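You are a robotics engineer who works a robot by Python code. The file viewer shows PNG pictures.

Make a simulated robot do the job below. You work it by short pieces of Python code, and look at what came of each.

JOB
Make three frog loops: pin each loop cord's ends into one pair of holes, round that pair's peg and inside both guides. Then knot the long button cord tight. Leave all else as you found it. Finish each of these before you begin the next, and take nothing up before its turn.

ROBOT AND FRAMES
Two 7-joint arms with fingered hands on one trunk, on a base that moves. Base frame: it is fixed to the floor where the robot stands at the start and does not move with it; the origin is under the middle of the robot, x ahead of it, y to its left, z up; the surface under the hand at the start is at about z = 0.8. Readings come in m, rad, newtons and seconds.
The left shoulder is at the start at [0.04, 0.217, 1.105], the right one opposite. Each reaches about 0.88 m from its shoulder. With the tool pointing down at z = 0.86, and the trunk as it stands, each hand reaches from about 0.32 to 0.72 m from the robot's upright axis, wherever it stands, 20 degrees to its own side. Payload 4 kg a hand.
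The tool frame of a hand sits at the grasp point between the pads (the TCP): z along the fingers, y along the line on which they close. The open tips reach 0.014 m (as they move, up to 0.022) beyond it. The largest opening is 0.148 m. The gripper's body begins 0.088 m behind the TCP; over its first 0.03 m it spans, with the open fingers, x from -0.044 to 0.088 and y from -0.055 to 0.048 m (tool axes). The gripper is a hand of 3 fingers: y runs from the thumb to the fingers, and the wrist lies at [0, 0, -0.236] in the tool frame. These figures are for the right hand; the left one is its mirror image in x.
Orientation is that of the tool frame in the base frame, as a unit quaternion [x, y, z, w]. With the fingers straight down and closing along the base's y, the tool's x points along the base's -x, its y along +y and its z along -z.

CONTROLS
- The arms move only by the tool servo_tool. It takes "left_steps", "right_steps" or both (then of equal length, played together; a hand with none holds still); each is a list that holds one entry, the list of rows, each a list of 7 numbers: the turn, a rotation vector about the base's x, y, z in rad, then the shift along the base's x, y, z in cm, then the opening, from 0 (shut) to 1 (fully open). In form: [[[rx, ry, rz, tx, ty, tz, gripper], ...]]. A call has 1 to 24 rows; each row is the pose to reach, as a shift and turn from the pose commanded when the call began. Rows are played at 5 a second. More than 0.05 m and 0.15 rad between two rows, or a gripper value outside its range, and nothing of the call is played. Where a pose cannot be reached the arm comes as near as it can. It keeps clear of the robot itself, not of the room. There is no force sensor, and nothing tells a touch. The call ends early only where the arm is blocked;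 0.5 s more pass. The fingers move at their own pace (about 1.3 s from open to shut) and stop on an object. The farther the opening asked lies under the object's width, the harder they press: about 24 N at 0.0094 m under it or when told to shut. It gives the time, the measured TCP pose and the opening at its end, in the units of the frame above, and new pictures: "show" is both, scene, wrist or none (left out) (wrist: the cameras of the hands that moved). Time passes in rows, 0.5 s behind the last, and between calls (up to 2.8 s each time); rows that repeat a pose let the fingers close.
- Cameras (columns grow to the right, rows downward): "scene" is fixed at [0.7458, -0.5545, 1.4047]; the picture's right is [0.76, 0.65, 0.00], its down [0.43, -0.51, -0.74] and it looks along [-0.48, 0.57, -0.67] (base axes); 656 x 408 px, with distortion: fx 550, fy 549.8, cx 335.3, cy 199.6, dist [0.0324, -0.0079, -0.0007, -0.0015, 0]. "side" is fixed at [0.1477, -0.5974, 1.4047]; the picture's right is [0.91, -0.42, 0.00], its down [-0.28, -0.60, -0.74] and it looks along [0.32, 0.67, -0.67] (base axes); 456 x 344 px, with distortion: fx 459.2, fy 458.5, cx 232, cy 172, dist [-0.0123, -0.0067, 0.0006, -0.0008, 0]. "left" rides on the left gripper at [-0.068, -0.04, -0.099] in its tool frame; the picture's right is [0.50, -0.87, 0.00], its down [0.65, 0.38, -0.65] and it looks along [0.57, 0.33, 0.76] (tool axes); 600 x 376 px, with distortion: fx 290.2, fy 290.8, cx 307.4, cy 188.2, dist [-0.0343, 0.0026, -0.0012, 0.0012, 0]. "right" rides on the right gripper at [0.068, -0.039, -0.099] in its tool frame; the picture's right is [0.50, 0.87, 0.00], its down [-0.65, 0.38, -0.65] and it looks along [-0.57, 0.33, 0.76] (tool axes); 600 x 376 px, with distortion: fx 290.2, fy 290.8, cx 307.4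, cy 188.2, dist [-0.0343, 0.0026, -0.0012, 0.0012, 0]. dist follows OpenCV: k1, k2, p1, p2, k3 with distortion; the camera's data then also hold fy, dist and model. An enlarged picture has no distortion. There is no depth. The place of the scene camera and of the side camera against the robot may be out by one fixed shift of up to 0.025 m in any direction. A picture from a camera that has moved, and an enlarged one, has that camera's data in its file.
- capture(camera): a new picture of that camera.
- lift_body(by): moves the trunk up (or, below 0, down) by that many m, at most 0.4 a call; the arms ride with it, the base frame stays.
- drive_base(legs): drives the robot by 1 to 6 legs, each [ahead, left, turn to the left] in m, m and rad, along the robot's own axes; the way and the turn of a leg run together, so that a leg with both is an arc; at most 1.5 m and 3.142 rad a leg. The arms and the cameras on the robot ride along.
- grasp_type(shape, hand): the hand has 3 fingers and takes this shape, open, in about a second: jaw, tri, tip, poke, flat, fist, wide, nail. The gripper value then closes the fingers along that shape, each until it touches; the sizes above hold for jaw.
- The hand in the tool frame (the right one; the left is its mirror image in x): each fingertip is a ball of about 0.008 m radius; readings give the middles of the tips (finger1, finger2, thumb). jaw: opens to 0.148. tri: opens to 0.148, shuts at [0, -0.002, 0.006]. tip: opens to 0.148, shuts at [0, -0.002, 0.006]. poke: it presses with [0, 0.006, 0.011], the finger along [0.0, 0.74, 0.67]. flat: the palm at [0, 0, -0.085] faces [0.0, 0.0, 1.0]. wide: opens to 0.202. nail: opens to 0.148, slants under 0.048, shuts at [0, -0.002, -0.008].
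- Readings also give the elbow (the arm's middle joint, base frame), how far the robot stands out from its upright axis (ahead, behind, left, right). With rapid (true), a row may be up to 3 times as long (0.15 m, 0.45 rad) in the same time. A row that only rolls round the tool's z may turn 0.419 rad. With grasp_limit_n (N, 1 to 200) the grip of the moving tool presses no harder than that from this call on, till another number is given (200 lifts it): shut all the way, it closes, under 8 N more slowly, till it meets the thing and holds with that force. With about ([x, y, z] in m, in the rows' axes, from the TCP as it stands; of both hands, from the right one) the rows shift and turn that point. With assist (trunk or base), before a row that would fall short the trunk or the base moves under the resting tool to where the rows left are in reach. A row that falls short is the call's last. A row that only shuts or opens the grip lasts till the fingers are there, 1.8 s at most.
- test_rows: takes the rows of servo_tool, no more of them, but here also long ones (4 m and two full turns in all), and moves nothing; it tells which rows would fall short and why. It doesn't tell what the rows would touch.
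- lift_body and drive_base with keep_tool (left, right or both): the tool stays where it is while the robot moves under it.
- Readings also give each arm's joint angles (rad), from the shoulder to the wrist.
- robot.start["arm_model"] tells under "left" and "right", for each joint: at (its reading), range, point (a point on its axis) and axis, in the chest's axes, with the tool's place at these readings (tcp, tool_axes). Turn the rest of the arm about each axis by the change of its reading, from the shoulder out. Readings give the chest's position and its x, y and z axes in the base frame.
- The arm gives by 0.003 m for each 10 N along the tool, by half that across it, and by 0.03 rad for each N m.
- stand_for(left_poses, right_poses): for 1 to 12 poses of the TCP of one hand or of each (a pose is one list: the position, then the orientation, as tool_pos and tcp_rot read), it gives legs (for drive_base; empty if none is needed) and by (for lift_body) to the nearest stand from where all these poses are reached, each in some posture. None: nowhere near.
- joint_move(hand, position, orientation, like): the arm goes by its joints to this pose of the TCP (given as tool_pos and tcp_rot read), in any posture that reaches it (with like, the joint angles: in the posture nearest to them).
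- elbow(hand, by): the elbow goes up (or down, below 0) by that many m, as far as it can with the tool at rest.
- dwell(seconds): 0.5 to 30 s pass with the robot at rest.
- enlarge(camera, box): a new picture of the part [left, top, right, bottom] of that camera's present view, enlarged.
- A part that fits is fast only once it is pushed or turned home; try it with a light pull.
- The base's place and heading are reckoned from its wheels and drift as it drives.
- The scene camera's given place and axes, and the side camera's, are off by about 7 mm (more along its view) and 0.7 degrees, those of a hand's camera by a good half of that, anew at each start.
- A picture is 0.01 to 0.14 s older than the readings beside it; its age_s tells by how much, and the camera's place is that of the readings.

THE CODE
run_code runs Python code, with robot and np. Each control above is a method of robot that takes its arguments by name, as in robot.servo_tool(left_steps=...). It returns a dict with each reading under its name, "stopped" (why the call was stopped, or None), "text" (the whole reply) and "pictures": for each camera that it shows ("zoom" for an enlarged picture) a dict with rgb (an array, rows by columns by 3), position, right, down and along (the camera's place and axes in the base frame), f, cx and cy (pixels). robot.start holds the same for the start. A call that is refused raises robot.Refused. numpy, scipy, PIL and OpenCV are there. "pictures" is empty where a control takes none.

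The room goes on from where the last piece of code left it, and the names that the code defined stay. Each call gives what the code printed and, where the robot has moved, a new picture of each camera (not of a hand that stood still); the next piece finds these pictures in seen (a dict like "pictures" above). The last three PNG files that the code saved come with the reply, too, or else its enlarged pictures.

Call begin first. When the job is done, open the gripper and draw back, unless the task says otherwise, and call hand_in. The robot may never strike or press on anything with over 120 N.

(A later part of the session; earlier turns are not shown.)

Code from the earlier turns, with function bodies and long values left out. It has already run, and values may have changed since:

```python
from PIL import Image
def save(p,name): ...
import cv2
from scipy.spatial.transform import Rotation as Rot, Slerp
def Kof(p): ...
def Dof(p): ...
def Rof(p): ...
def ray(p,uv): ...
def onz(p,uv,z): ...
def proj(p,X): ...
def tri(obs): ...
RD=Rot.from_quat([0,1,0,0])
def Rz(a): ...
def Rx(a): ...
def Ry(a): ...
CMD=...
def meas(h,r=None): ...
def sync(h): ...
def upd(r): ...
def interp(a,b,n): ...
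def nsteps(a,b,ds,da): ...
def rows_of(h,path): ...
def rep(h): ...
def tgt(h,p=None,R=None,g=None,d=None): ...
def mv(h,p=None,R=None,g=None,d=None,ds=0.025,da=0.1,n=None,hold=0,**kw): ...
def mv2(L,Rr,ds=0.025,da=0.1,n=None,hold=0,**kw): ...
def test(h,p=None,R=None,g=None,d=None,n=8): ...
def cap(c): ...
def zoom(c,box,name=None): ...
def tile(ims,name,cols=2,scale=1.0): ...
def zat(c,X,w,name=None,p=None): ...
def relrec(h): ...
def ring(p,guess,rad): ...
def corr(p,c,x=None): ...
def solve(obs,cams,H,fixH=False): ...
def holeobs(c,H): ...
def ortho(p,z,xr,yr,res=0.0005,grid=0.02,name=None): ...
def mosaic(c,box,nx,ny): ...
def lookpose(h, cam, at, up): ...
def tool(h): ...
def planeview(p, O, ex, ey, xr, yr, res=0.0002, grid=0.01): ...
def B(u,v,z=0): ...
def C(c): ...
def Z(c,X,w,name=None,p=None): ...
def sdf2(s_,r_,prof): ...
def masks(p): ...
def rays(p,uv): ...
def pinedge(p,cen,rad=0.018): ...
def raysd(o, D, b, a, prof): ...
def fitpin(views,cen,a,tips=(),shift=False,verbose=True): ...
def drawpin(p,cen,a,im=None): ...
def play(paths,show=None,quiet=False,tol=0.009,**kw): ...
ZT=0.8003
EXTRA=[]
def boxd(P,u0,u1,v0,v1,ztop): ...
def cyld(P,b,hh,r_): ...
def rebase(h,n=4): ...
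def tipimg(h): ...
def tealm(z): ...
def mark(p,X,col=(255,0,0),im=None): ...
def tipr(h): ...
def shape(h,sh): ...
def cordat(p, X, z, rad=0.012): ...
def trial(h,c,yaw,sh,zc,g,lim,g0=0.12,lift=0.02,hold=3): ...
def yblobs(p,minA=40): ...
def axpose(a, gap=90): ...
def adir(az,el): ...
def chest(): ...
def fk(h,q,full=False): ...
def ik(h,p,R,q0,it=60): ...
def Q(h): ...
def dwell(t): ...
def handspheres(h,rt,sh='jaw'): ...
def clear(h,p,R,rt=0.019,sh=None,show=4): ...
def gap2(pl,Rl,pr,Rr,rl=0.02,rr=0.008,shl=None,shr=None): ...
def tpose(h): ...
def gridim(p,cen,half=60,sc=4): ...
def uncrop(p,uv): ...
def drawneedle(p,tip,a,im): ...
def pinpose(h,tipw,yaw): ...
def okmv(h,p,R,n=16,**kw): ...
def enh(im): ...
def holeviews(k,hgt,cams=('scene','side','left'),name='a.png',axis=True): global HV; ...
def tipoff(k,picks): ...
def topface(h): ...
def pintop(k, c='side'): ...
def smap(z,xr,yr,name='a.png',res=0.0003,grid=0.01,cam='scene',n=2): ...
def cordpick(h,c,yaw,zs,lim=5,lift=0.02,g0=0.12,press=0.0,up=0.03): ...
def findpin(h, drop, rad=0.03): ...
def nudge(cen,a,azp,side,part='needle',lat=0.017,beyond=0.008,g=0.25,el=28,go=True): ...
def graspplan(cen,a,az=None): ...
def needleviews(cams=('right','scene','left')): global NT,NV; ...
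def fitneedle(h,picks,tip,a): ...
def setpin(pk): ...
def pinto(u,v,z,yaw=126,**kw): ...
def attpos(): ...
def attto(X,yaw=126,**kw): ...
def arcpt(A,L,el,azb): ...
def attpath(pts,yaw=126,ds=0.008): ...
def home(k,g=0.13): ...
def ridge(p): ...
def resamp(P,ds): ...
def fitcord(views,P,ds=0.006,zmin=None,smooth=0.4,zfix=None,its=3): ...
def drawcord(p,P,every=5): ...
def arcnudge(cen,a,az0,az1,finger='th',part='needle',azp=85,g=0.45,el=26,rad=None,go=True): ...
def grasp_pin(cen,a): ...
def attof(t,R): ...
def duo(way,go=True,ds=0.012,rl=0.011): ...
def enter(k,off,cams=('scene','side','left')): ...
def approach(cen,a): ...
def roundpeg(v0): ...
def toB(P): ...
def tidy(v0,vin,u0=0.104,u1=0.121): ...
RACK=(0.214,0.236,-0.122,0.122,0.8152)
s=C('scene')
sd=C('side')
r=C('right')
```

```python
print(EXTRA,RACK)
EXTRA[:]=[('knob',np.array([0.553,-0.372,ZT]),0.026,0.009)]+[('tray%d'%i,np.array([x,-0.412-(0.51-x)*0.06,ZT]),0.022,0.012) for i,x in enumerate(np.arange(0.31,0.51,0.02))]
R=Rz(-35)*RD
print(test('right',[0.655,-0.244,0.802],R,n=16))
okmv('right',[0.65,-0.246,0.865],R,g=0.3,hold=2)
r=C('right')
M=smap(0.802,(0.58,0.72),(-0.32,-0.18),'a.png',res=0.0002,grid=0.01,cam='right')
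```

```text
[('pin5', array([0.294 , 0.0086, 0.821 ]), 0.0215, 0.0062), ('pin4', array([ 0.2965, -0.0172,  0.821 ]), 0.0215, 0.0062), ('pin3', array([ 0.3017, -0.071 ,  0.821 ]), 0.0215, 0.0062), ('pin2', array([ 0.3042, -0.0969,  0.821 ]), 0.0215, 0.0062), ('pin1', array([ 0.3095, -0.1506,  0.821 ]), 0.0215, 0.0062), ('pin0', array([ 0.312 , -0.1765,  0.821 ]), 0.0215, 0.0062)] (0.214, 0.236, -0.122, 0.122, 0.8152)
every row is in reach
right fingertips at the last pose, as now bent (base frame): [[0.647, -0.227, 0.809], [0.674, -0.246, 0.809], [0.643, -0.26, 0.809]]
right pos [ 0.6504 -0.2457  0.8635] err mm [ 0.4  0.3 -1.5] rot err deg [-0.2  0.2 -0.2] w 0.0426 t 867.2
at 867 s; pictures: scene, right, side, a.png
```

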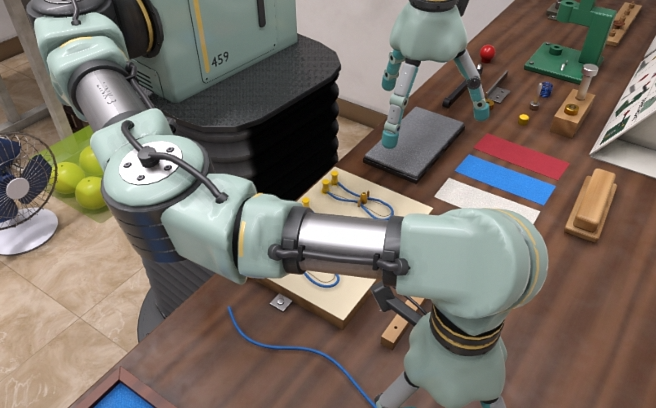

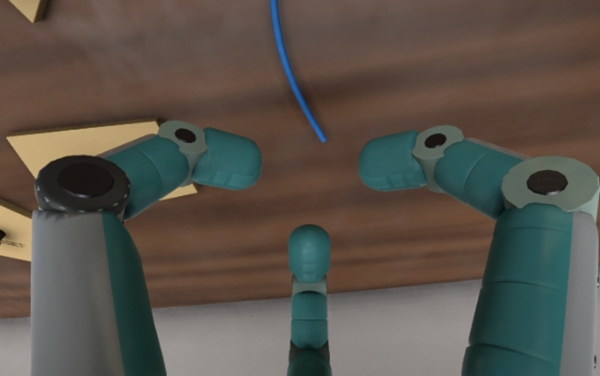

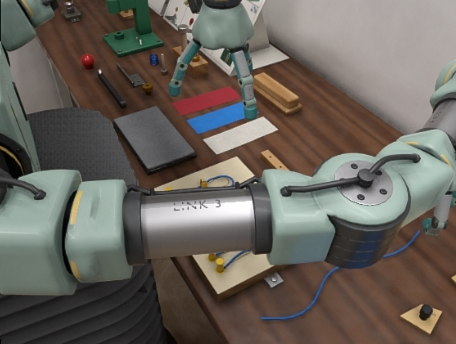

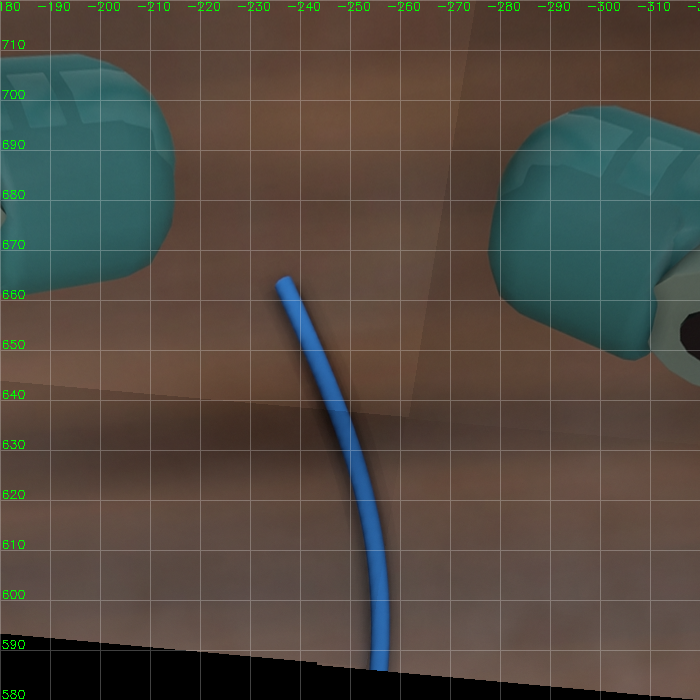

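```python
c,az=cordat(r,[0.644,-0.2455],0.802); print(c,az)
cordpick('right',c,az-60,ZT,lift=0.03)
r=C('right'); sd=C('side'); 
tile([Z('right',c+[0,0,0.03],200),Z('side',[0.58,-0.25,0.81],150)],'a.png')
```

```text
[ 0.6438 -0.2451  0.802 ] 21.899868344919355
[('table', -1.3, 'f1tip'), ('rack', 67.4, 'f1m'), ('knob', 81.9, 'thm'), ('board', 102.5, 'cam')]
offset [ 0.1798  0.0759 -2.6349]
z 0.8014 0.8038 [5.5 8.1 8.4] [-6.  -7.2 -7.1] 0.0
at 875 s; pictures: scene, right, side, a.png
```

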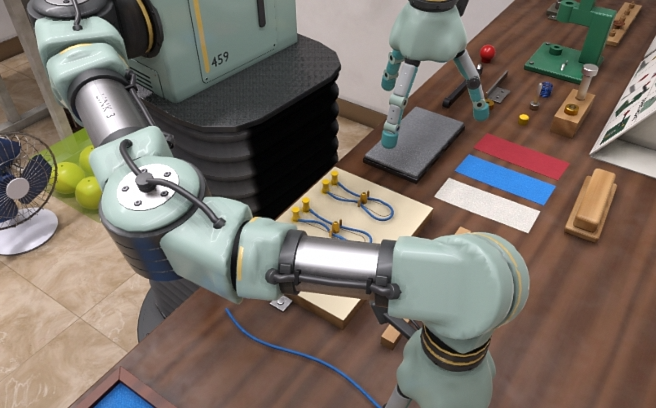

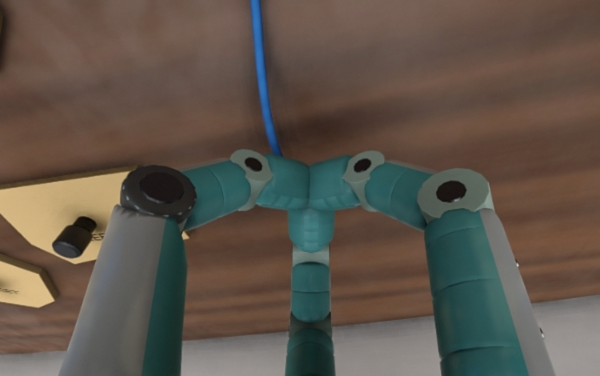

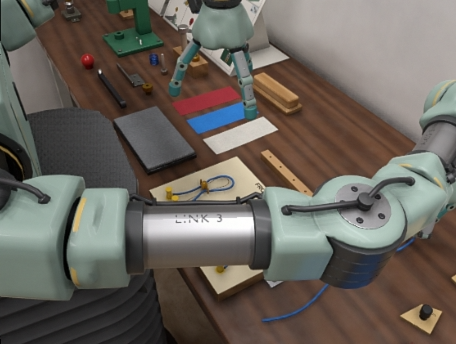

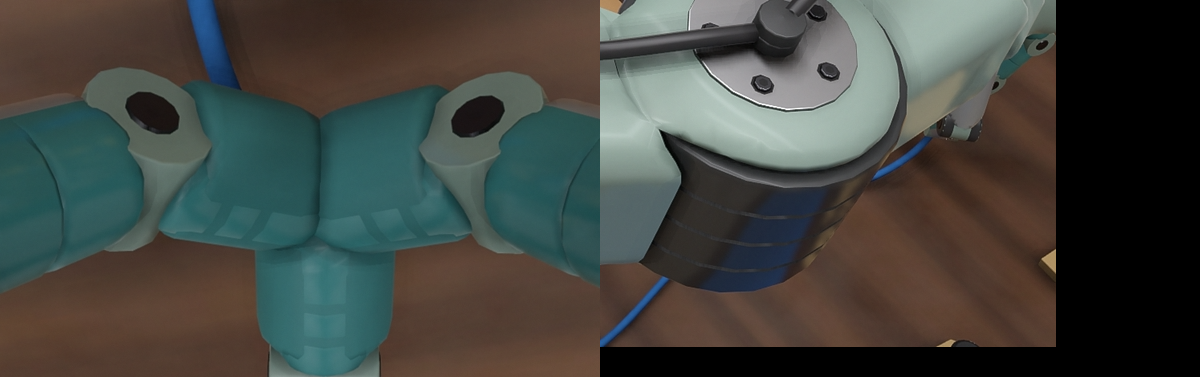

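```python
def views(box_pts,cams=('scene','side','right')):
    V=[]
    for cam in cams:
        p=C(cam)
        if cam in('left','right'): V.append(p); continue
        u=proj(p,box_pts); Hh,W=p['rgb'].shape[:2]
        lo=np.maximum(u.min(0)-8,0); hi=np.minimum(u.max(0)+8,[W-2,Hh-2])
        z=robot.enlarge(camera=cam,box=[int(lo[0]),int(lo[1]),int(hi[0]),int(hi[1])])['pictures']['zoom']; z=corr(z,cam); z['cam']=cam; V.append(z)
    return V
P0=np.array([[0.337,-0.268,0.802],[0.39,-0.28,0.802],[0.43,-0.27,0.802],[0.46,-0.258,0.802],[0.5,-0.25,0.805],[0.59,-0.256,0.82],[0.64,-0.246,0.83]])
V=views(P0)
P=fitcord(V,P0,ds=0.01)
print(np.round(P*1000).astype(int).tolist())
tile([drawcord(v,P) for v in V],'a.png')
```

```text
[[336, -273, 802], [345, -276, 802], [355, -279, 802], [365, -281, 802], [374, -283, 802], [384, -283, 802], [394, -283, 802], [404, -282, 803], [414, -280, 803], [423, -277, 802], [433, -273, 802], [442, -269, 802], [451, -266, 802], [461, -262, 802], [470, -259, 803], [480, -257, 805], [489, -256, 808], [499, -255, 810], [509, -255, 812], [519, -254, 812], [528, -253, 811], [538, -252, 808], [548, -252, 805], [557, -252, 803], [567, -252, 802], [577, -253, 802], [587, -254, 803], [597, -255, 804], [607, -257, 805], [616, -257, 808], [626, -256, 809], [636, -254, 809], [645, -250, 806]]
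Traceback (most recent call last):
  File "code115", line 14, in <module>
    tile([drawcord(v,P) for v in V],'a.png')
          ~~~~~~~~^^^^^
  File "code71", line 37, in drawcord
    cv2.circle(im,tuple(map(int,u)),2,(255,0,0),-1)
    ~~~~~~~~~~^^^^^^^^^^^^^^^^^^^^^^^^^^^^^^^^^^^^^
cv2.error: OpenCV(4.12.0) :-1: error: (-5:Bad argument) in function 'circle'
> Overload resolution failed:
>  - Can't parse 'center'. Sequence item with index 0 has a wrong type
>  - Can't parse 'center'. Sequence item with index 0 has a wrong type
at 875 s; pictures: 1487_zoom.png, 1489_zoom.png
```

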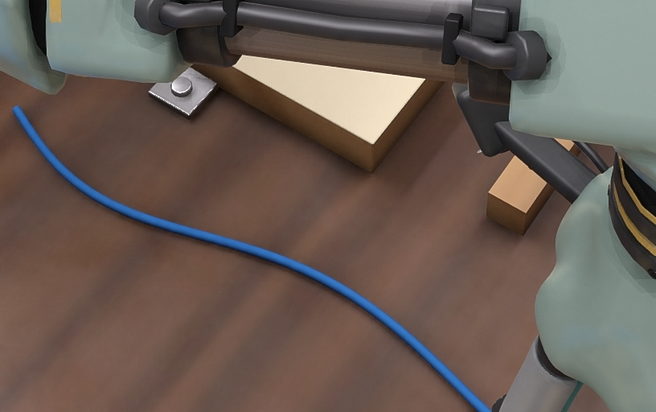

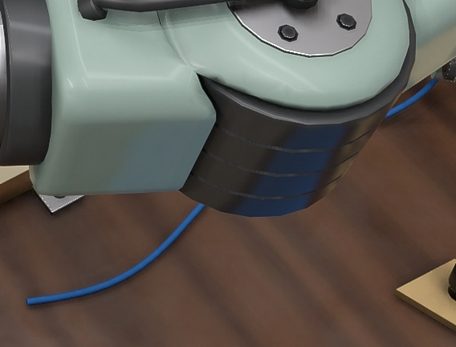

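```python
def drawcord(p,P,every=5):
    im=p['rgb'].copy()
    for i,u in enumerate(proj(p,P)):
        if not np.all(np.isfinite(u)) or np.abs(u).max()>5000: continue
        u=(int(round(u[0])),int(round(u[1]))); cv2.circle(im,u,2,(255,0,0),-1)
        if i%every==0: cv2.putText(im,str(i),(u[0]+4,u[1]-4),0,0.45,(0,255,0),1)
    return im
r0=C('right')
mv('right',d=[-0.005,0,0.03],ds=0.006,hold=1)
r1=C('right'); tile([r0,r1],'a.png')
```

```text
right pos [ 0.6397 -0.2438  0.8618] err mm [-0.4 -0.3  0.3] rot err deg [-0.1 -0.1 -0.3] w 0.0 t 876.6
at 877 s; pictures: scene, right, side, a.png
```

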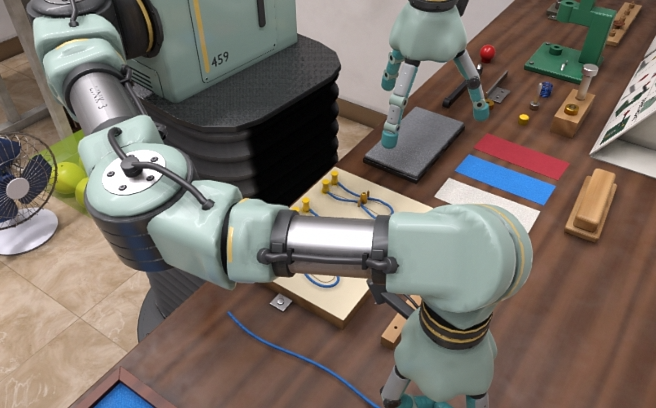

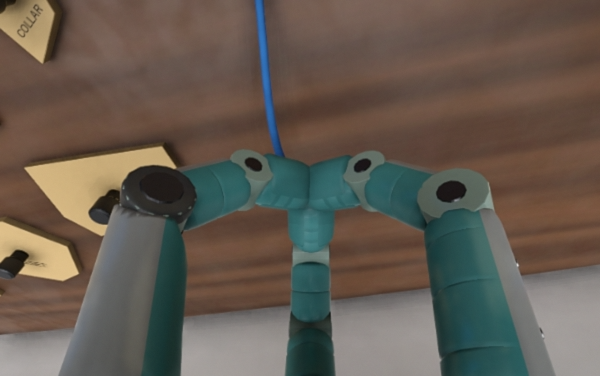

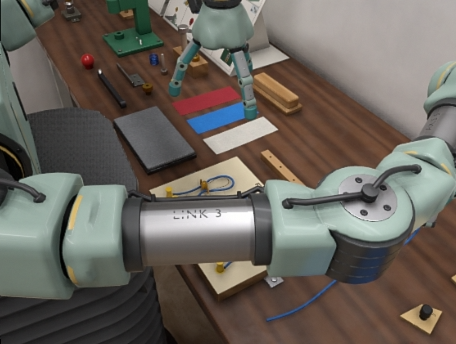

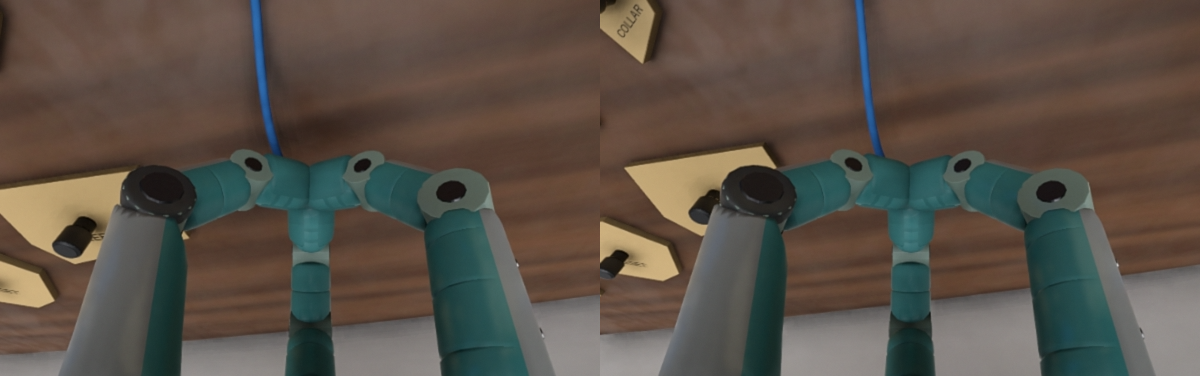

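```python
P0=np.array([[0.342,-0.276,0.802],[0.39,-0.278,0.802],[0.43,-0.27,0.802],[0.46,-0.262,0.802],[0.5,-0.255,0.806],[0.55,-0.255,0.822],[0.59,-0.256,0.845],[0.625,-0.25,0.86]])
V=views(P0)
P=fitcord(V,P0,ds=0.01,smooth=1.0)
print(np.round(P*1000).astype(int).tolist())
tile([drawcord(v,P) for v in V],'a.png')
```

```text
[[342, -276, 802], [352, -277, 802], [362, -279, 802], [372, -280, 802], [382, -280, 802], [393, -280, 802], [403, -279, 802], [413, -278, 802], [423, -276, 802], [433, -273, 802], [442, -271, 802], [452, -268, 803], [462, -265, 803], [472, -263, 803], [482, -261, 804], [492, -260, 805], [502, -258, 805], [512, -258, 806], [522, -257, 806], [532, -257, 807], [543, -258, 806], [553, -258, 806], [563, -258, 807], [573, -258, 808], [583, -258, 810], [592, -259, 814], [602, -260, 818], [610, -260, 823], [619, -260, 829], [626, -259, 835], [634, -258, 842]]
at 877 s; pictures: a.png
```

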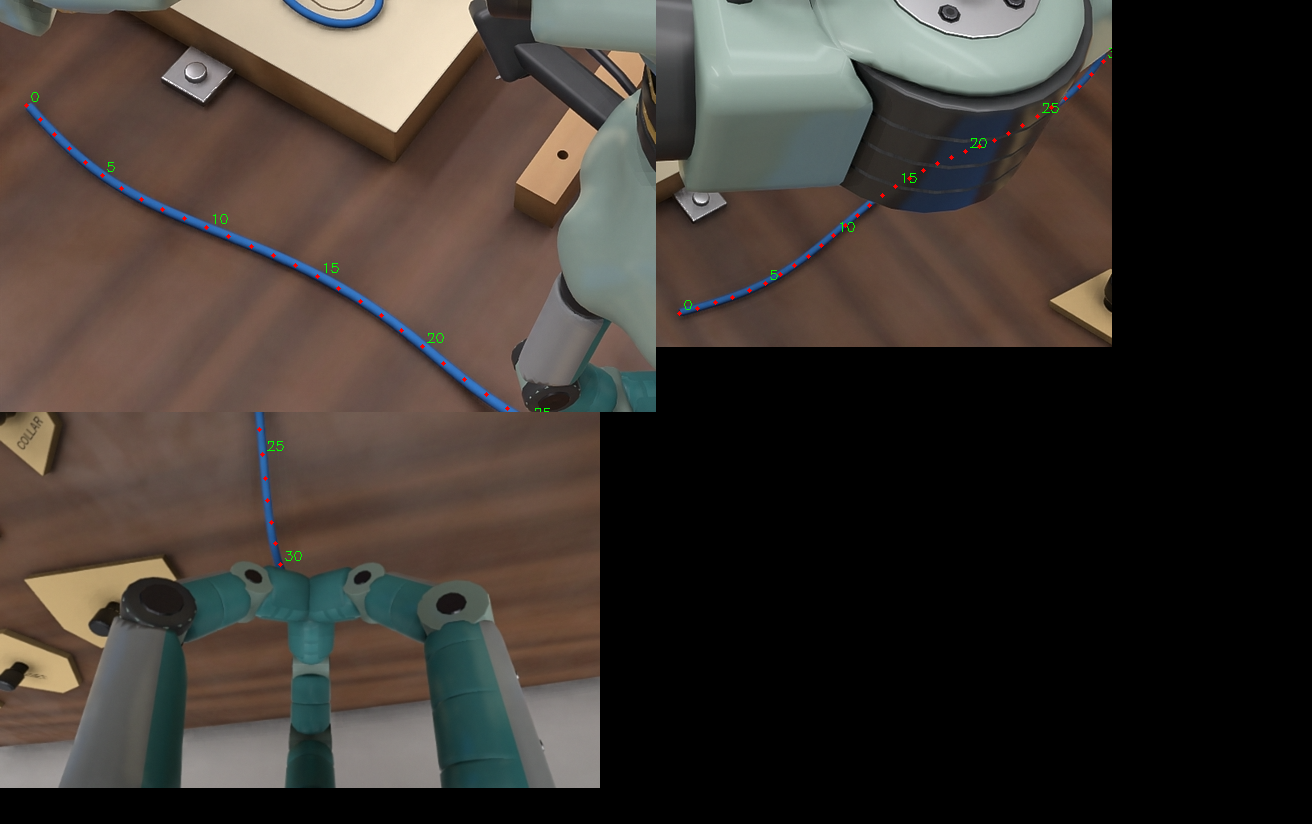

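```python
R=CMD['right'][1]
mv('right',[0.60,-0.262,0.90],R,ds=0.01,quiet=True)
mv('right',[0.505,-0.295,0.99],R,ds=0.01,hold=3)
P0=np.array([[0.342,-0.276,0.802],[0.39,-0.279,0.802],[0.43,-0.278,0.802],[0.465,-0.283,0.81],[0.487,-0.29,0.84],[0.495,-0.295,0.9],[0.498,-0.297,0.97]])
V=views(P0)
tile(V,'a.png')
```

```text
right pos [ 0.5032 -0.2951  0.9901] err mm [-1.8 -0.1  0.1] rot err deg [-0.2  0.4 -0.3] w 0.0 t 881.7
at 885 s; pictures: scene, right, side, a.png
```

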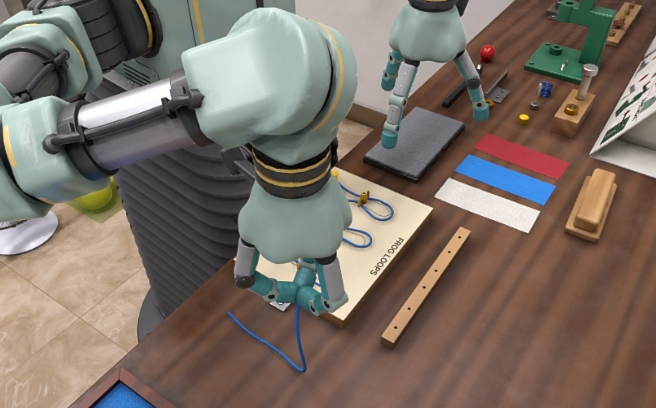

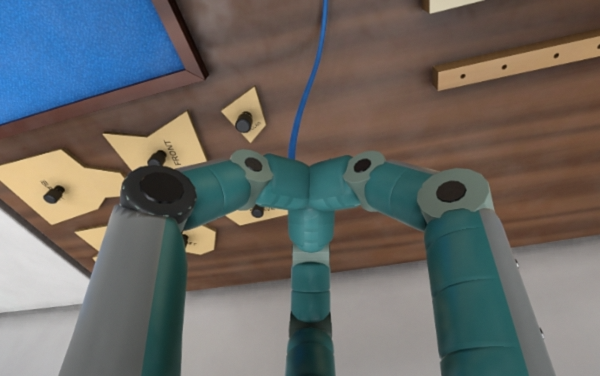

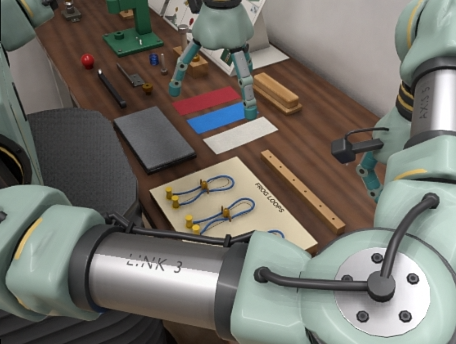

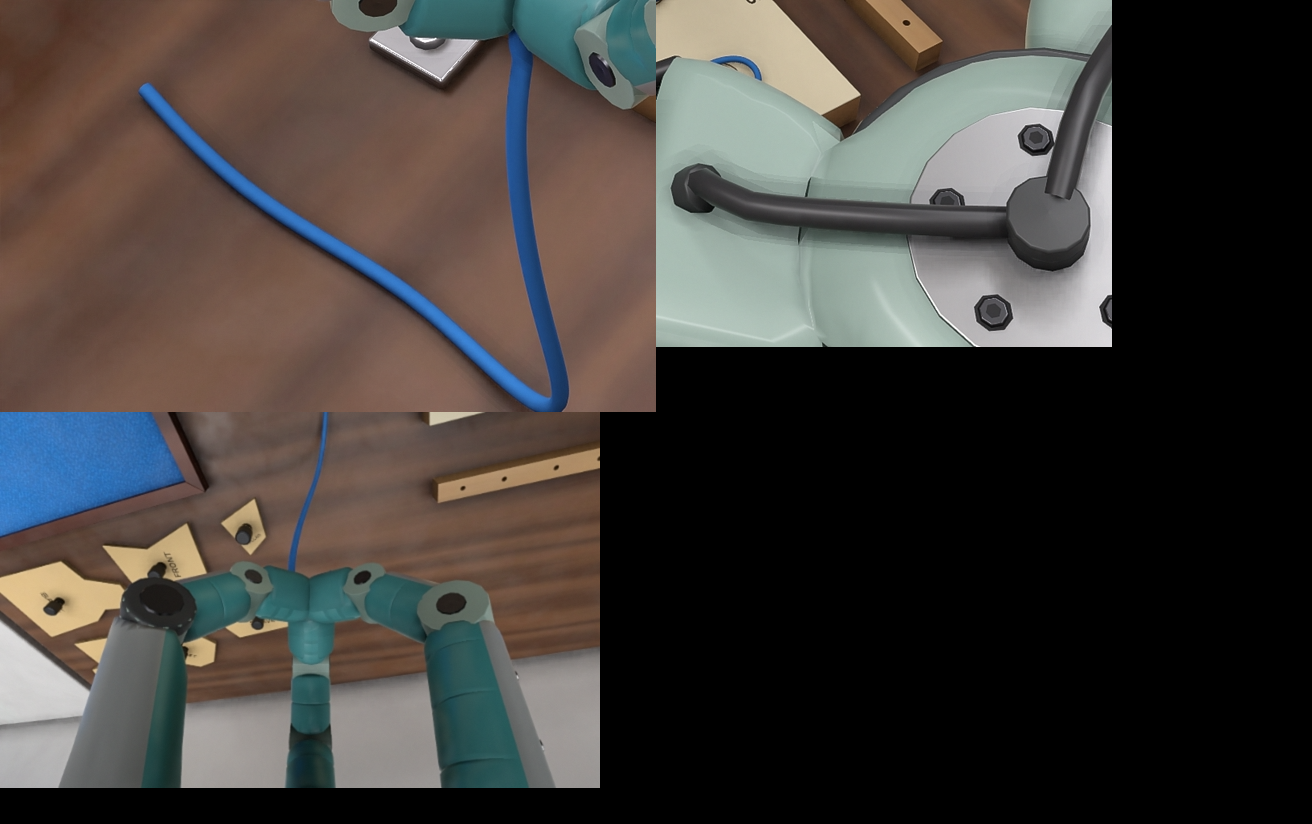

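```python
# camera pose for the left hand: look along d from c, with the target in the free upper part of the picture
def leftlook(c,T,up_deg=14,roll=0):
    cam=np.array([[0.50,-0.87,0.0],[0.65,0.38,-0.65],[0.57,0.33,0.76]]); cam/=np.linalg.norm(cam,axis=1,keepdims=True)
    Rc=Rot.from_matrix(np.linalg.svd(cam.T)[0]@np.linalg.svd(cam.T)[2])
    d=np.array(T,float)-c; d/=np.linalg.norm(d); rt=np.cross(d,[0,0,1.]); rt/=np.linalg.norm(rt); dn=np.cross(d,rt)
    W=Rot.from_matrix(np.array([rt,dn,d]).T)*Rz(roll)*Rx(-up_deg)
    R=W*Rc.inv(); return np.array(c)-R.apply([-0.068,-0.04,-0.099]),R
for roll in (0,90,-90,180):
    p,R=leftlook(np.array([0.44,-0.10,0.98]),[0.43,-0.29,0.82],roll=roll)
    print(roll,p,R.apply([0,0,1]),clear('left',p,R,0.082),gap2(p,R,np.array([0.44,-0.22,0.92]),RD,0.082,0.008)); print(test('left',p,R,n=16)[:200])
```

```text
0 [ 0.4366 -0.1783  0.8806] [-0.0501 -0.9723 -0.2284] [('board', -39.2, 'f2m'), ('table', -18.5, 'f2m'), ('brk', 33.8, 'f2tip'), ('peg1', 43.8, 'palm')] (23.2, 'f1tip', 'f2m')
every row is in reach
left fingertips at the last pose, as now bent (base frame): [[0.506, -0.198, 0.92], [0.438, -0.166, 0.801], [0.364, -0.19, 0.92]]
90 [ 0.4606 -0.1965  0.9007] [-0.4871 -0.6588 -0.5734] [('board', 24.2, 'thtip'), ('peg0', 38.1, 'thtip'), ('table', 44.9, 'thtip'), ('brk', 49.6, 'thtip')] (-20.0, 'f1m', 'palm')
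every row is in reach
left fingertips at the last pose, as now bent (base frame): [[0.419, -0.231, 0.964], [0.528, -0.233, 0.875], [0.424, -0.139, 0.855]]
-90 [ 0.4094 -0.193   0.8997] [ 0.4153 -0.7049 -0.575 ] [('board', 23.1, 'f1tip'), ('table', 43.8, 'f1tip'), ('peg1', 60.7, 'f1p'), ('peg0', 61.8, 'f2tip')] (-18.5, 'thm', 'palm')
left hand would fall short: row 16 (row 16: joint 5 at its end (1 is at the shoulder); short by 0.017 m and 0.105 rad; another posture of the arm reaches the last pose; with assist the robot looks for
180 [ 0.4335 -0.2112  0.9198] [-0.0217 -0.3914 -0.92  ] [('peg0', 47.2, 'f1tip'), ('board', 67.8, 'f1tip'), ('rack', 76.0, 'thtip'), ('brk', 83.0, 'f1tip')] (-51.3, 'palm', 'palm')
every row is in reach
left fingertips at the last pose, as now bent (base frame): [[0.364, -0.173, 0.899], [0.429, -0.289, 0.947], [0.507, -0.18, 0.899]]
at 886 s; pictures: scene, side
```

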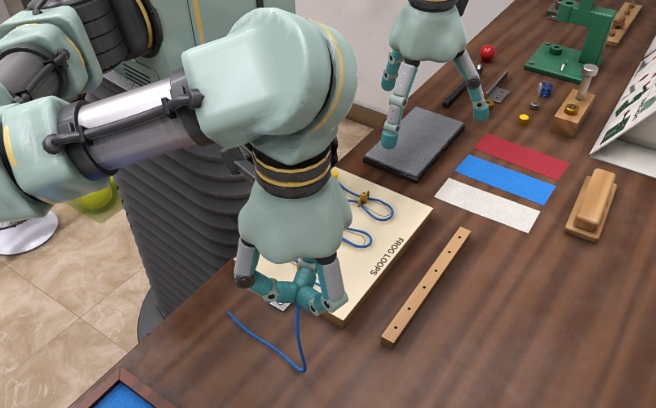

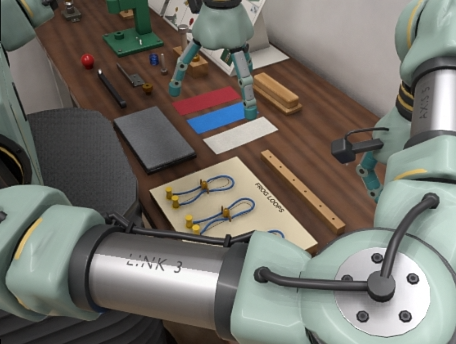

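```python
RL=Rx(-18)*Rz(120)*RD; print(RL.apply([0,0,1]))
pL=np.array([0.43,-0.03,0.985]); print(clear('left',pL,RL,0.082),gap2(pL,RL,np.array([0.44,-0.2,0.92]),RD,0.082,0.008))
okmv('left',pL,RL,hold=2)
def views(box_pts,cams=('scene','left'),m=8):
    V=[]
    for cam in cams:
        p=C(cam); u=proj(p,box_pts); Hh,W=p['rgb'].shape[:2]
        lo=u.min(0)-m; hi=u.max(0)+m; c=(lo+hi)/2; w=max(hi[0]-lo[0],(hi[1]-lo[1])*W/Hh,W/6+1); w=min(w,W-2); h_=w*Hh/W
        x0=np.clip(c[0]-w/2,0,W-1-w); y0=np.clip(c[1]-h_/2,0,max(Hh-1-h_,0))
        z=robot.enlarge(camera=cam,box=[int(x0),int(y0),int(x0+w),int(y0+h_)])['pictures']['zoom']; z=corr(z,cam); z['cam']=cam; V.append(z)
    return V
V=views(P0)
P=fitcord(V,P0,ds=0.01,smooth=1.0)
print(np.round(P*1000).astype(int).tolist())
tile([drawcord(v,P) for v in V],'a.png')
```

```text
[-0.     -0.309  -0.9511]
[('peg2', 114.1, 'f1tip'), ('board', 136.1, 'f1tip'), ('peg1', 137.3, 'f1tip'), ('rack', 142.1, 'thtip')] (21.4, 'f2m', 'palm')
left pos [ 0.4296 -0.0311  0.9847] err mm [-0.4 -1.1 -0.3] rot err deg [0.1 0.1 0.1] w 0.1474 t 887.5
[[342, -276, 802], [352, -277, 802], [362, -278, 802], [372, -279, 802], [381, -280, 802], [391, -280, 802], [401, -279, 802], [411, -278, 802], [421, -277, 802], [431, -277, 802], [441, -276, 802], [451, -277, 803], [460, -278, 804], [470, -280, 807], [478, -282, 812], [485, -284, 818], [491, -286, 826], [495, -288, 835], [499, -291, 844], [501, -293, 853], [502, -295, 863], [503, -297, 872], [504, -298, 882], [505, -300, 892], [505, -302, 902], [506, -303, 911], [506, -304, 921], [506, -304, 931], [505, -303, 941], [504, -302, 951], [502, -300, 960], [500, -297, 970]]
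at 888 s; pictures: scene, left, side, a.png
```

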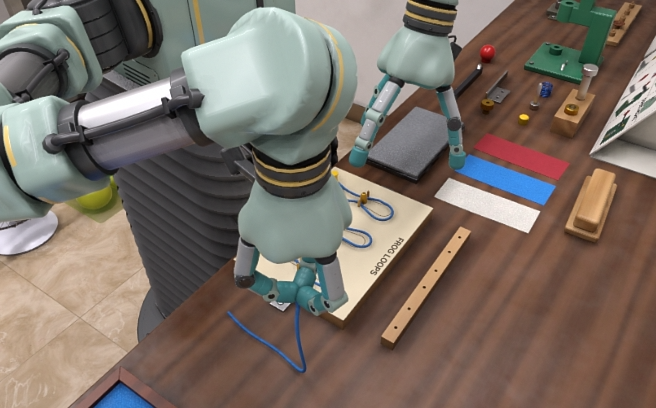

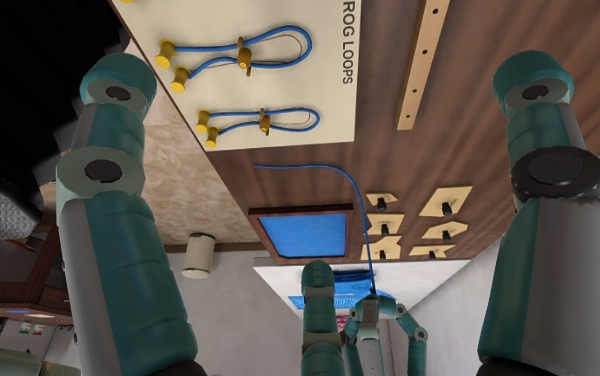

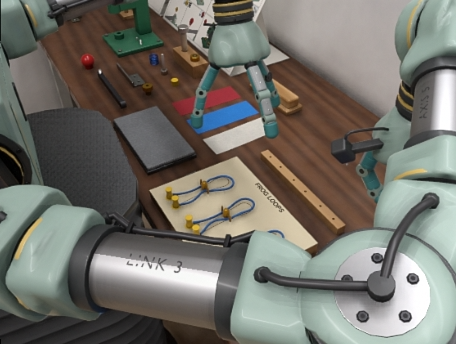

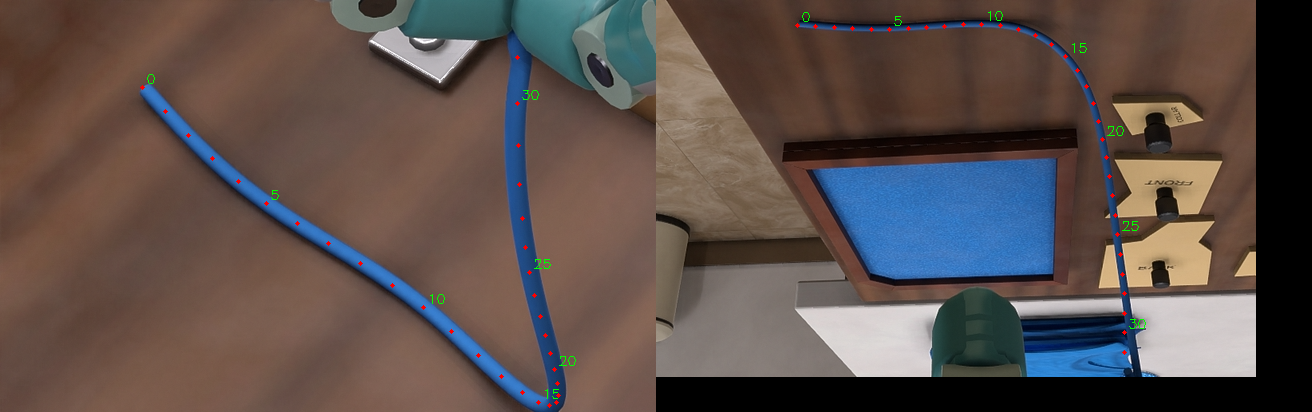

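```python
R=CMD['right'][1]
print(test('right',[0.365,-0.31,1.14],R,n=12))
okmv('right',[0.42,-0.305,1.075],R,ds=0.012,quiet=True)
okmv('right',[0.37,-0.315,1.145],R,ds=0.012,hold=4)
P0=np.array([[0.37,-0.315,0.81],[0.37,-0.315,0.95],[0.37,-0.315,1.12]])
V=views(P0,m=25); tile(V,'a.png')
```

```text
every row is in reach
right fingertips at the last pose, as now bent (base frame): [[0.363, -0.306, 1.146], [0.373, -0.311, 1.146], [0.36, -0.316, 1.146]]
right pos [ 0.3708 -0.3159  1.1445] err mm [ 0.8 -0.9 -0.5] rot err deg [-0.3  0.3 -0.3] w 0.0 t 893.1
at 895 s; pictures: scene, right, side, a.png
```

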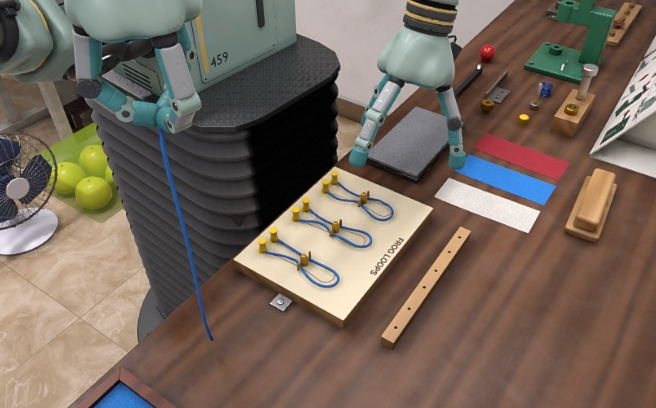

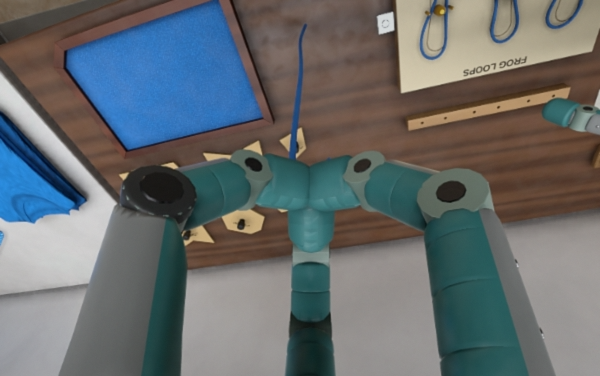

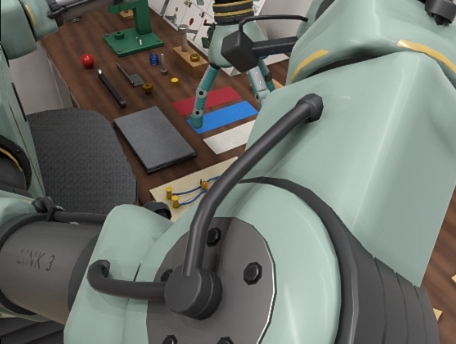

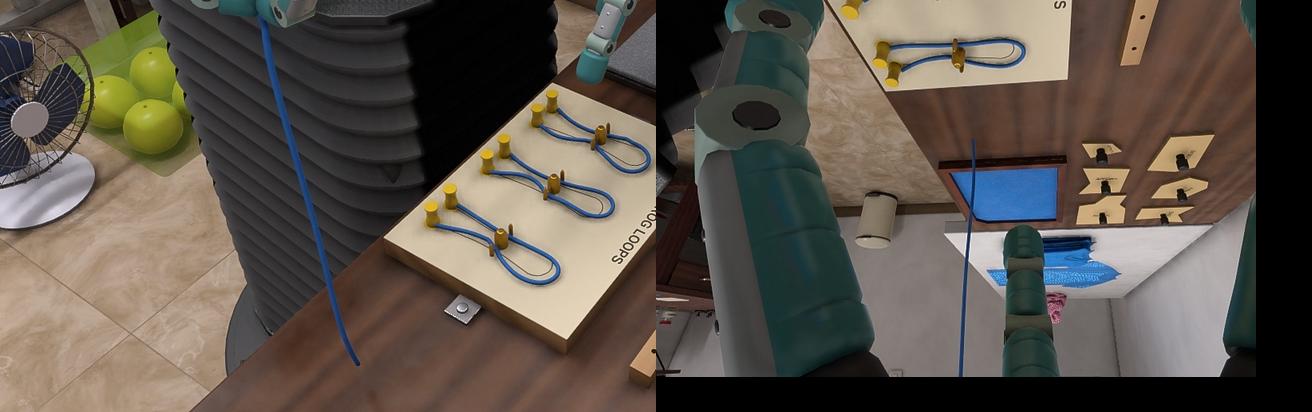

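```python
V=[C('scene'),C('left')]
Pn=np.array([[0.366,-0.31,0.815],[0.366,-0.32,0.87],[0.368,-0.318,0.95],[0.37,-0.315,1.12]])
V=views(Pn,m=15)
P=fitcord(V,Pn,ds=0.012,smooth=1.0); print(np.round(P*1000).astype(int).tolist())
R=CMD['right'][1]
mv('right',[0.362,-0.322,1.13],R,ds=0.005,hold=3,quiet=True)
mv('right',[0.385,-0.322,1.122],R,ds=0.005,quiet=True)
mv('right',[0.42,-0.322,1.10],R,ds=0.005,quiet=True)
mv('right',[0.455,-0.322,1.07],R,ds=0.005,hold=2)
P0=np.array([[0.36,-0.315,0.802],[0.40,-0.318,0.803],[0.43,-0.32,0.815],[0.45,-0.322,0.86],[0.455,-0.322,0.95]])
V=views(P0,m=20); tile(V,'a.png')
```

```text
[[374, -320, 813], [376, -323, 825], [378, -324, 836], [379, -326, 848], [380, -327, 860], [380, -328, 871], [381, -329, 883], [380, -329, 895], [380, -328, 907], [379, -328, 919], [378, -327, 931], [377, -326, 942], [376, -325, 954], [376, -325, 966], [375, -324, 978], [375, -324, 990], [374, -324, 1002], [374, -324, 1013], [374, -324, 1025], [374, -325, 1037], [374, -325, 1049], [374, -325, 1061], [373, -325, 1073], [373, -325, 1085], [372, -324, 1096], [371, -324, 1108], [371, -323, 1120]]
right pos [ 0.4557 -0.324   1.0689] err mm [ 0.7 -2.  -1.1] rot err deg [-0.2  0.4 -0.3] w 0.0 t 906.6
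at 908 s; pictures: scene, right, side, a.png
```

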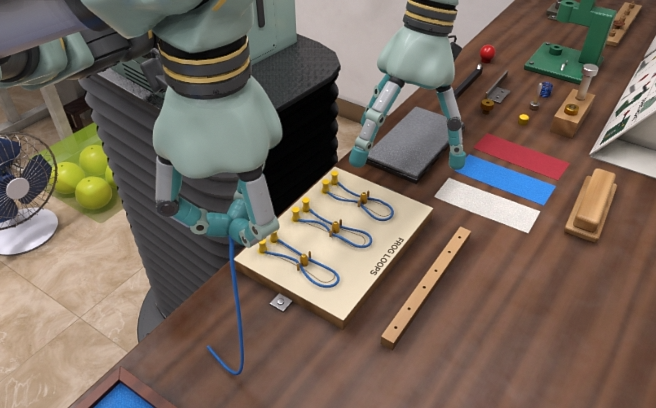

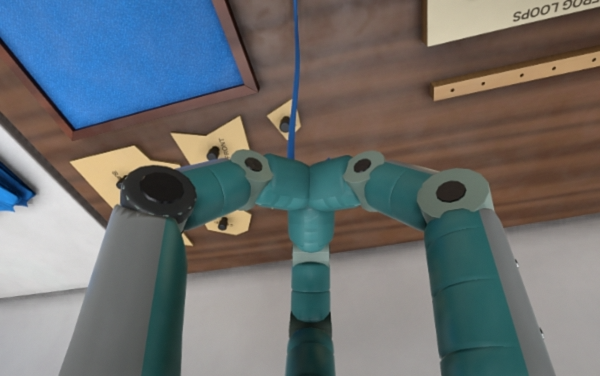

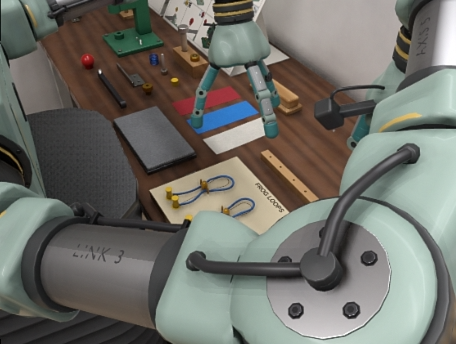

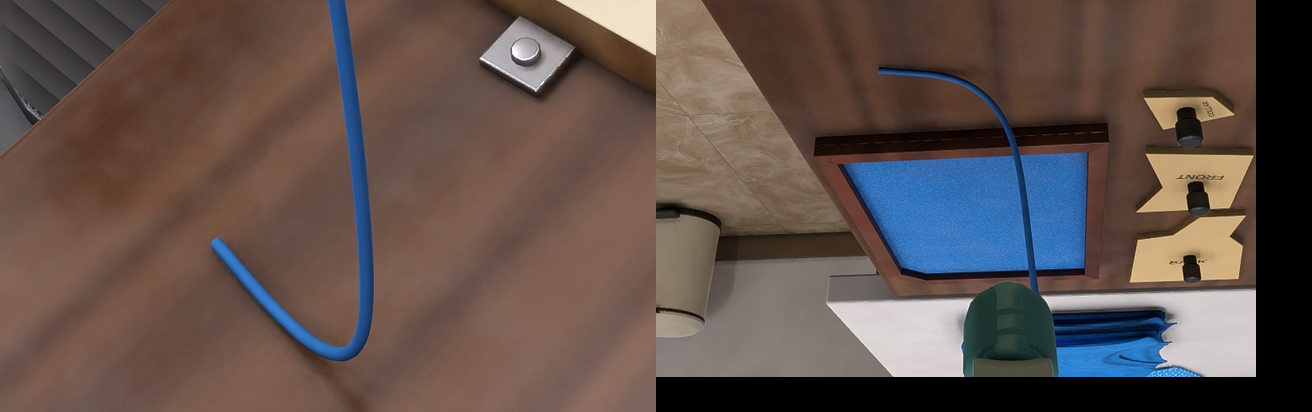

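```python
def go(h,way,ds=0.005,da=0.08,hold=2,**kw):
    path=[]; a=CMD[h]
    for w in way:
        b=[np.array(w[0],float),w[1] if not np.isscalar(w[1]) else Rz(w[1])*RD,a[2] if len(w)<3 else w[2]]
        path+=interp(a,b,nsteps(a,b,ds,da)); a=b
    return play({h:path+[a]*hold},**kw)
go('right',[([0.49,-0.318,1.035],-25),([0.495,-0.29,1.005],15),([0.475,-0.27,0.98],65)])
WA=np.array([[0.36,-0.33,0.802],[0.52,-0.33,0.802],[0.52,-0.24,0.802],[0.38,-0.24,0.802],[0.45,-0.29,0.87]])
V=views(WA); tile(V,'a.png')
```

```text
right pos [ 0.4731 -0.2715  0.9775] err mm [-1.9 -1.5 -2.5] rot err deg [ 0.1 -0.2 -0.3] w 0.0 t 915.3
at 915 s; pictures: scene, right, side, a.png
```

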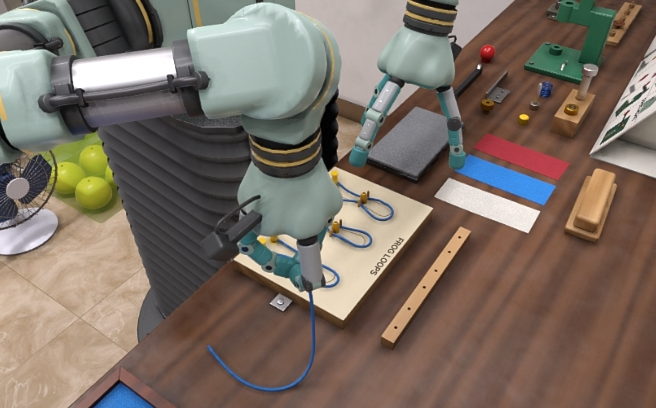

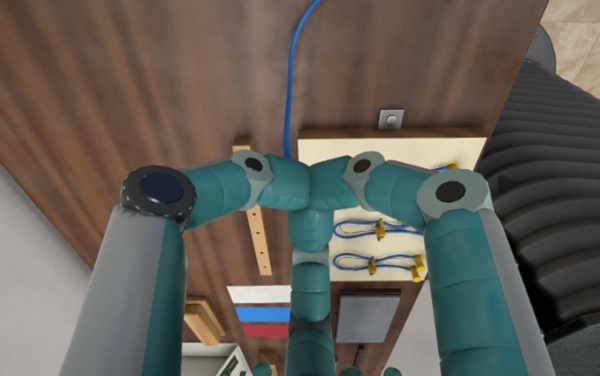

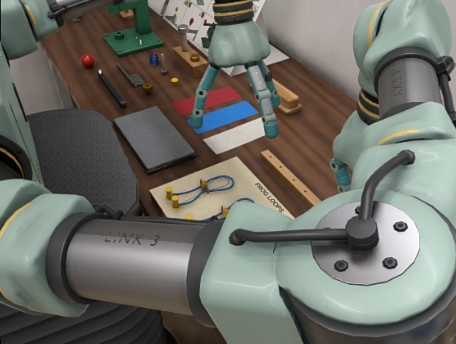

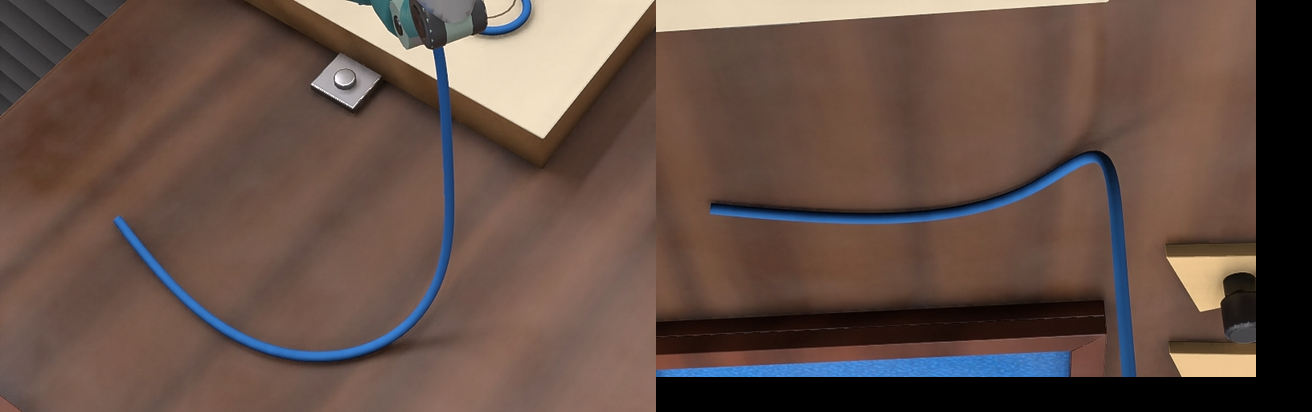

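```python
go('right',[([0.44,-0.275,0.955],115),([0.415,-0.29,0.93],165)])
V=views(WA); 
go('right',[([0.405,-0.315,0.90],215)])
V+=views(WA); tile(V,'a.png')
```

```text
right pos [ 0.415  -0.2909  0.9274] err mm [ 0.  -0.9 -2.6] rot err deg [ 0.4  0.2 -0.5] w 0.0 t 920.1
right pos [ 0.4041 -0.3151  0.8979] err mm [-0.9 -0.1 -2.1] rot err deg [ 0.2  0.5 -0.4] w 0.0 t 922.8
at 923 s; pictures: scene, right, side, a.png
```

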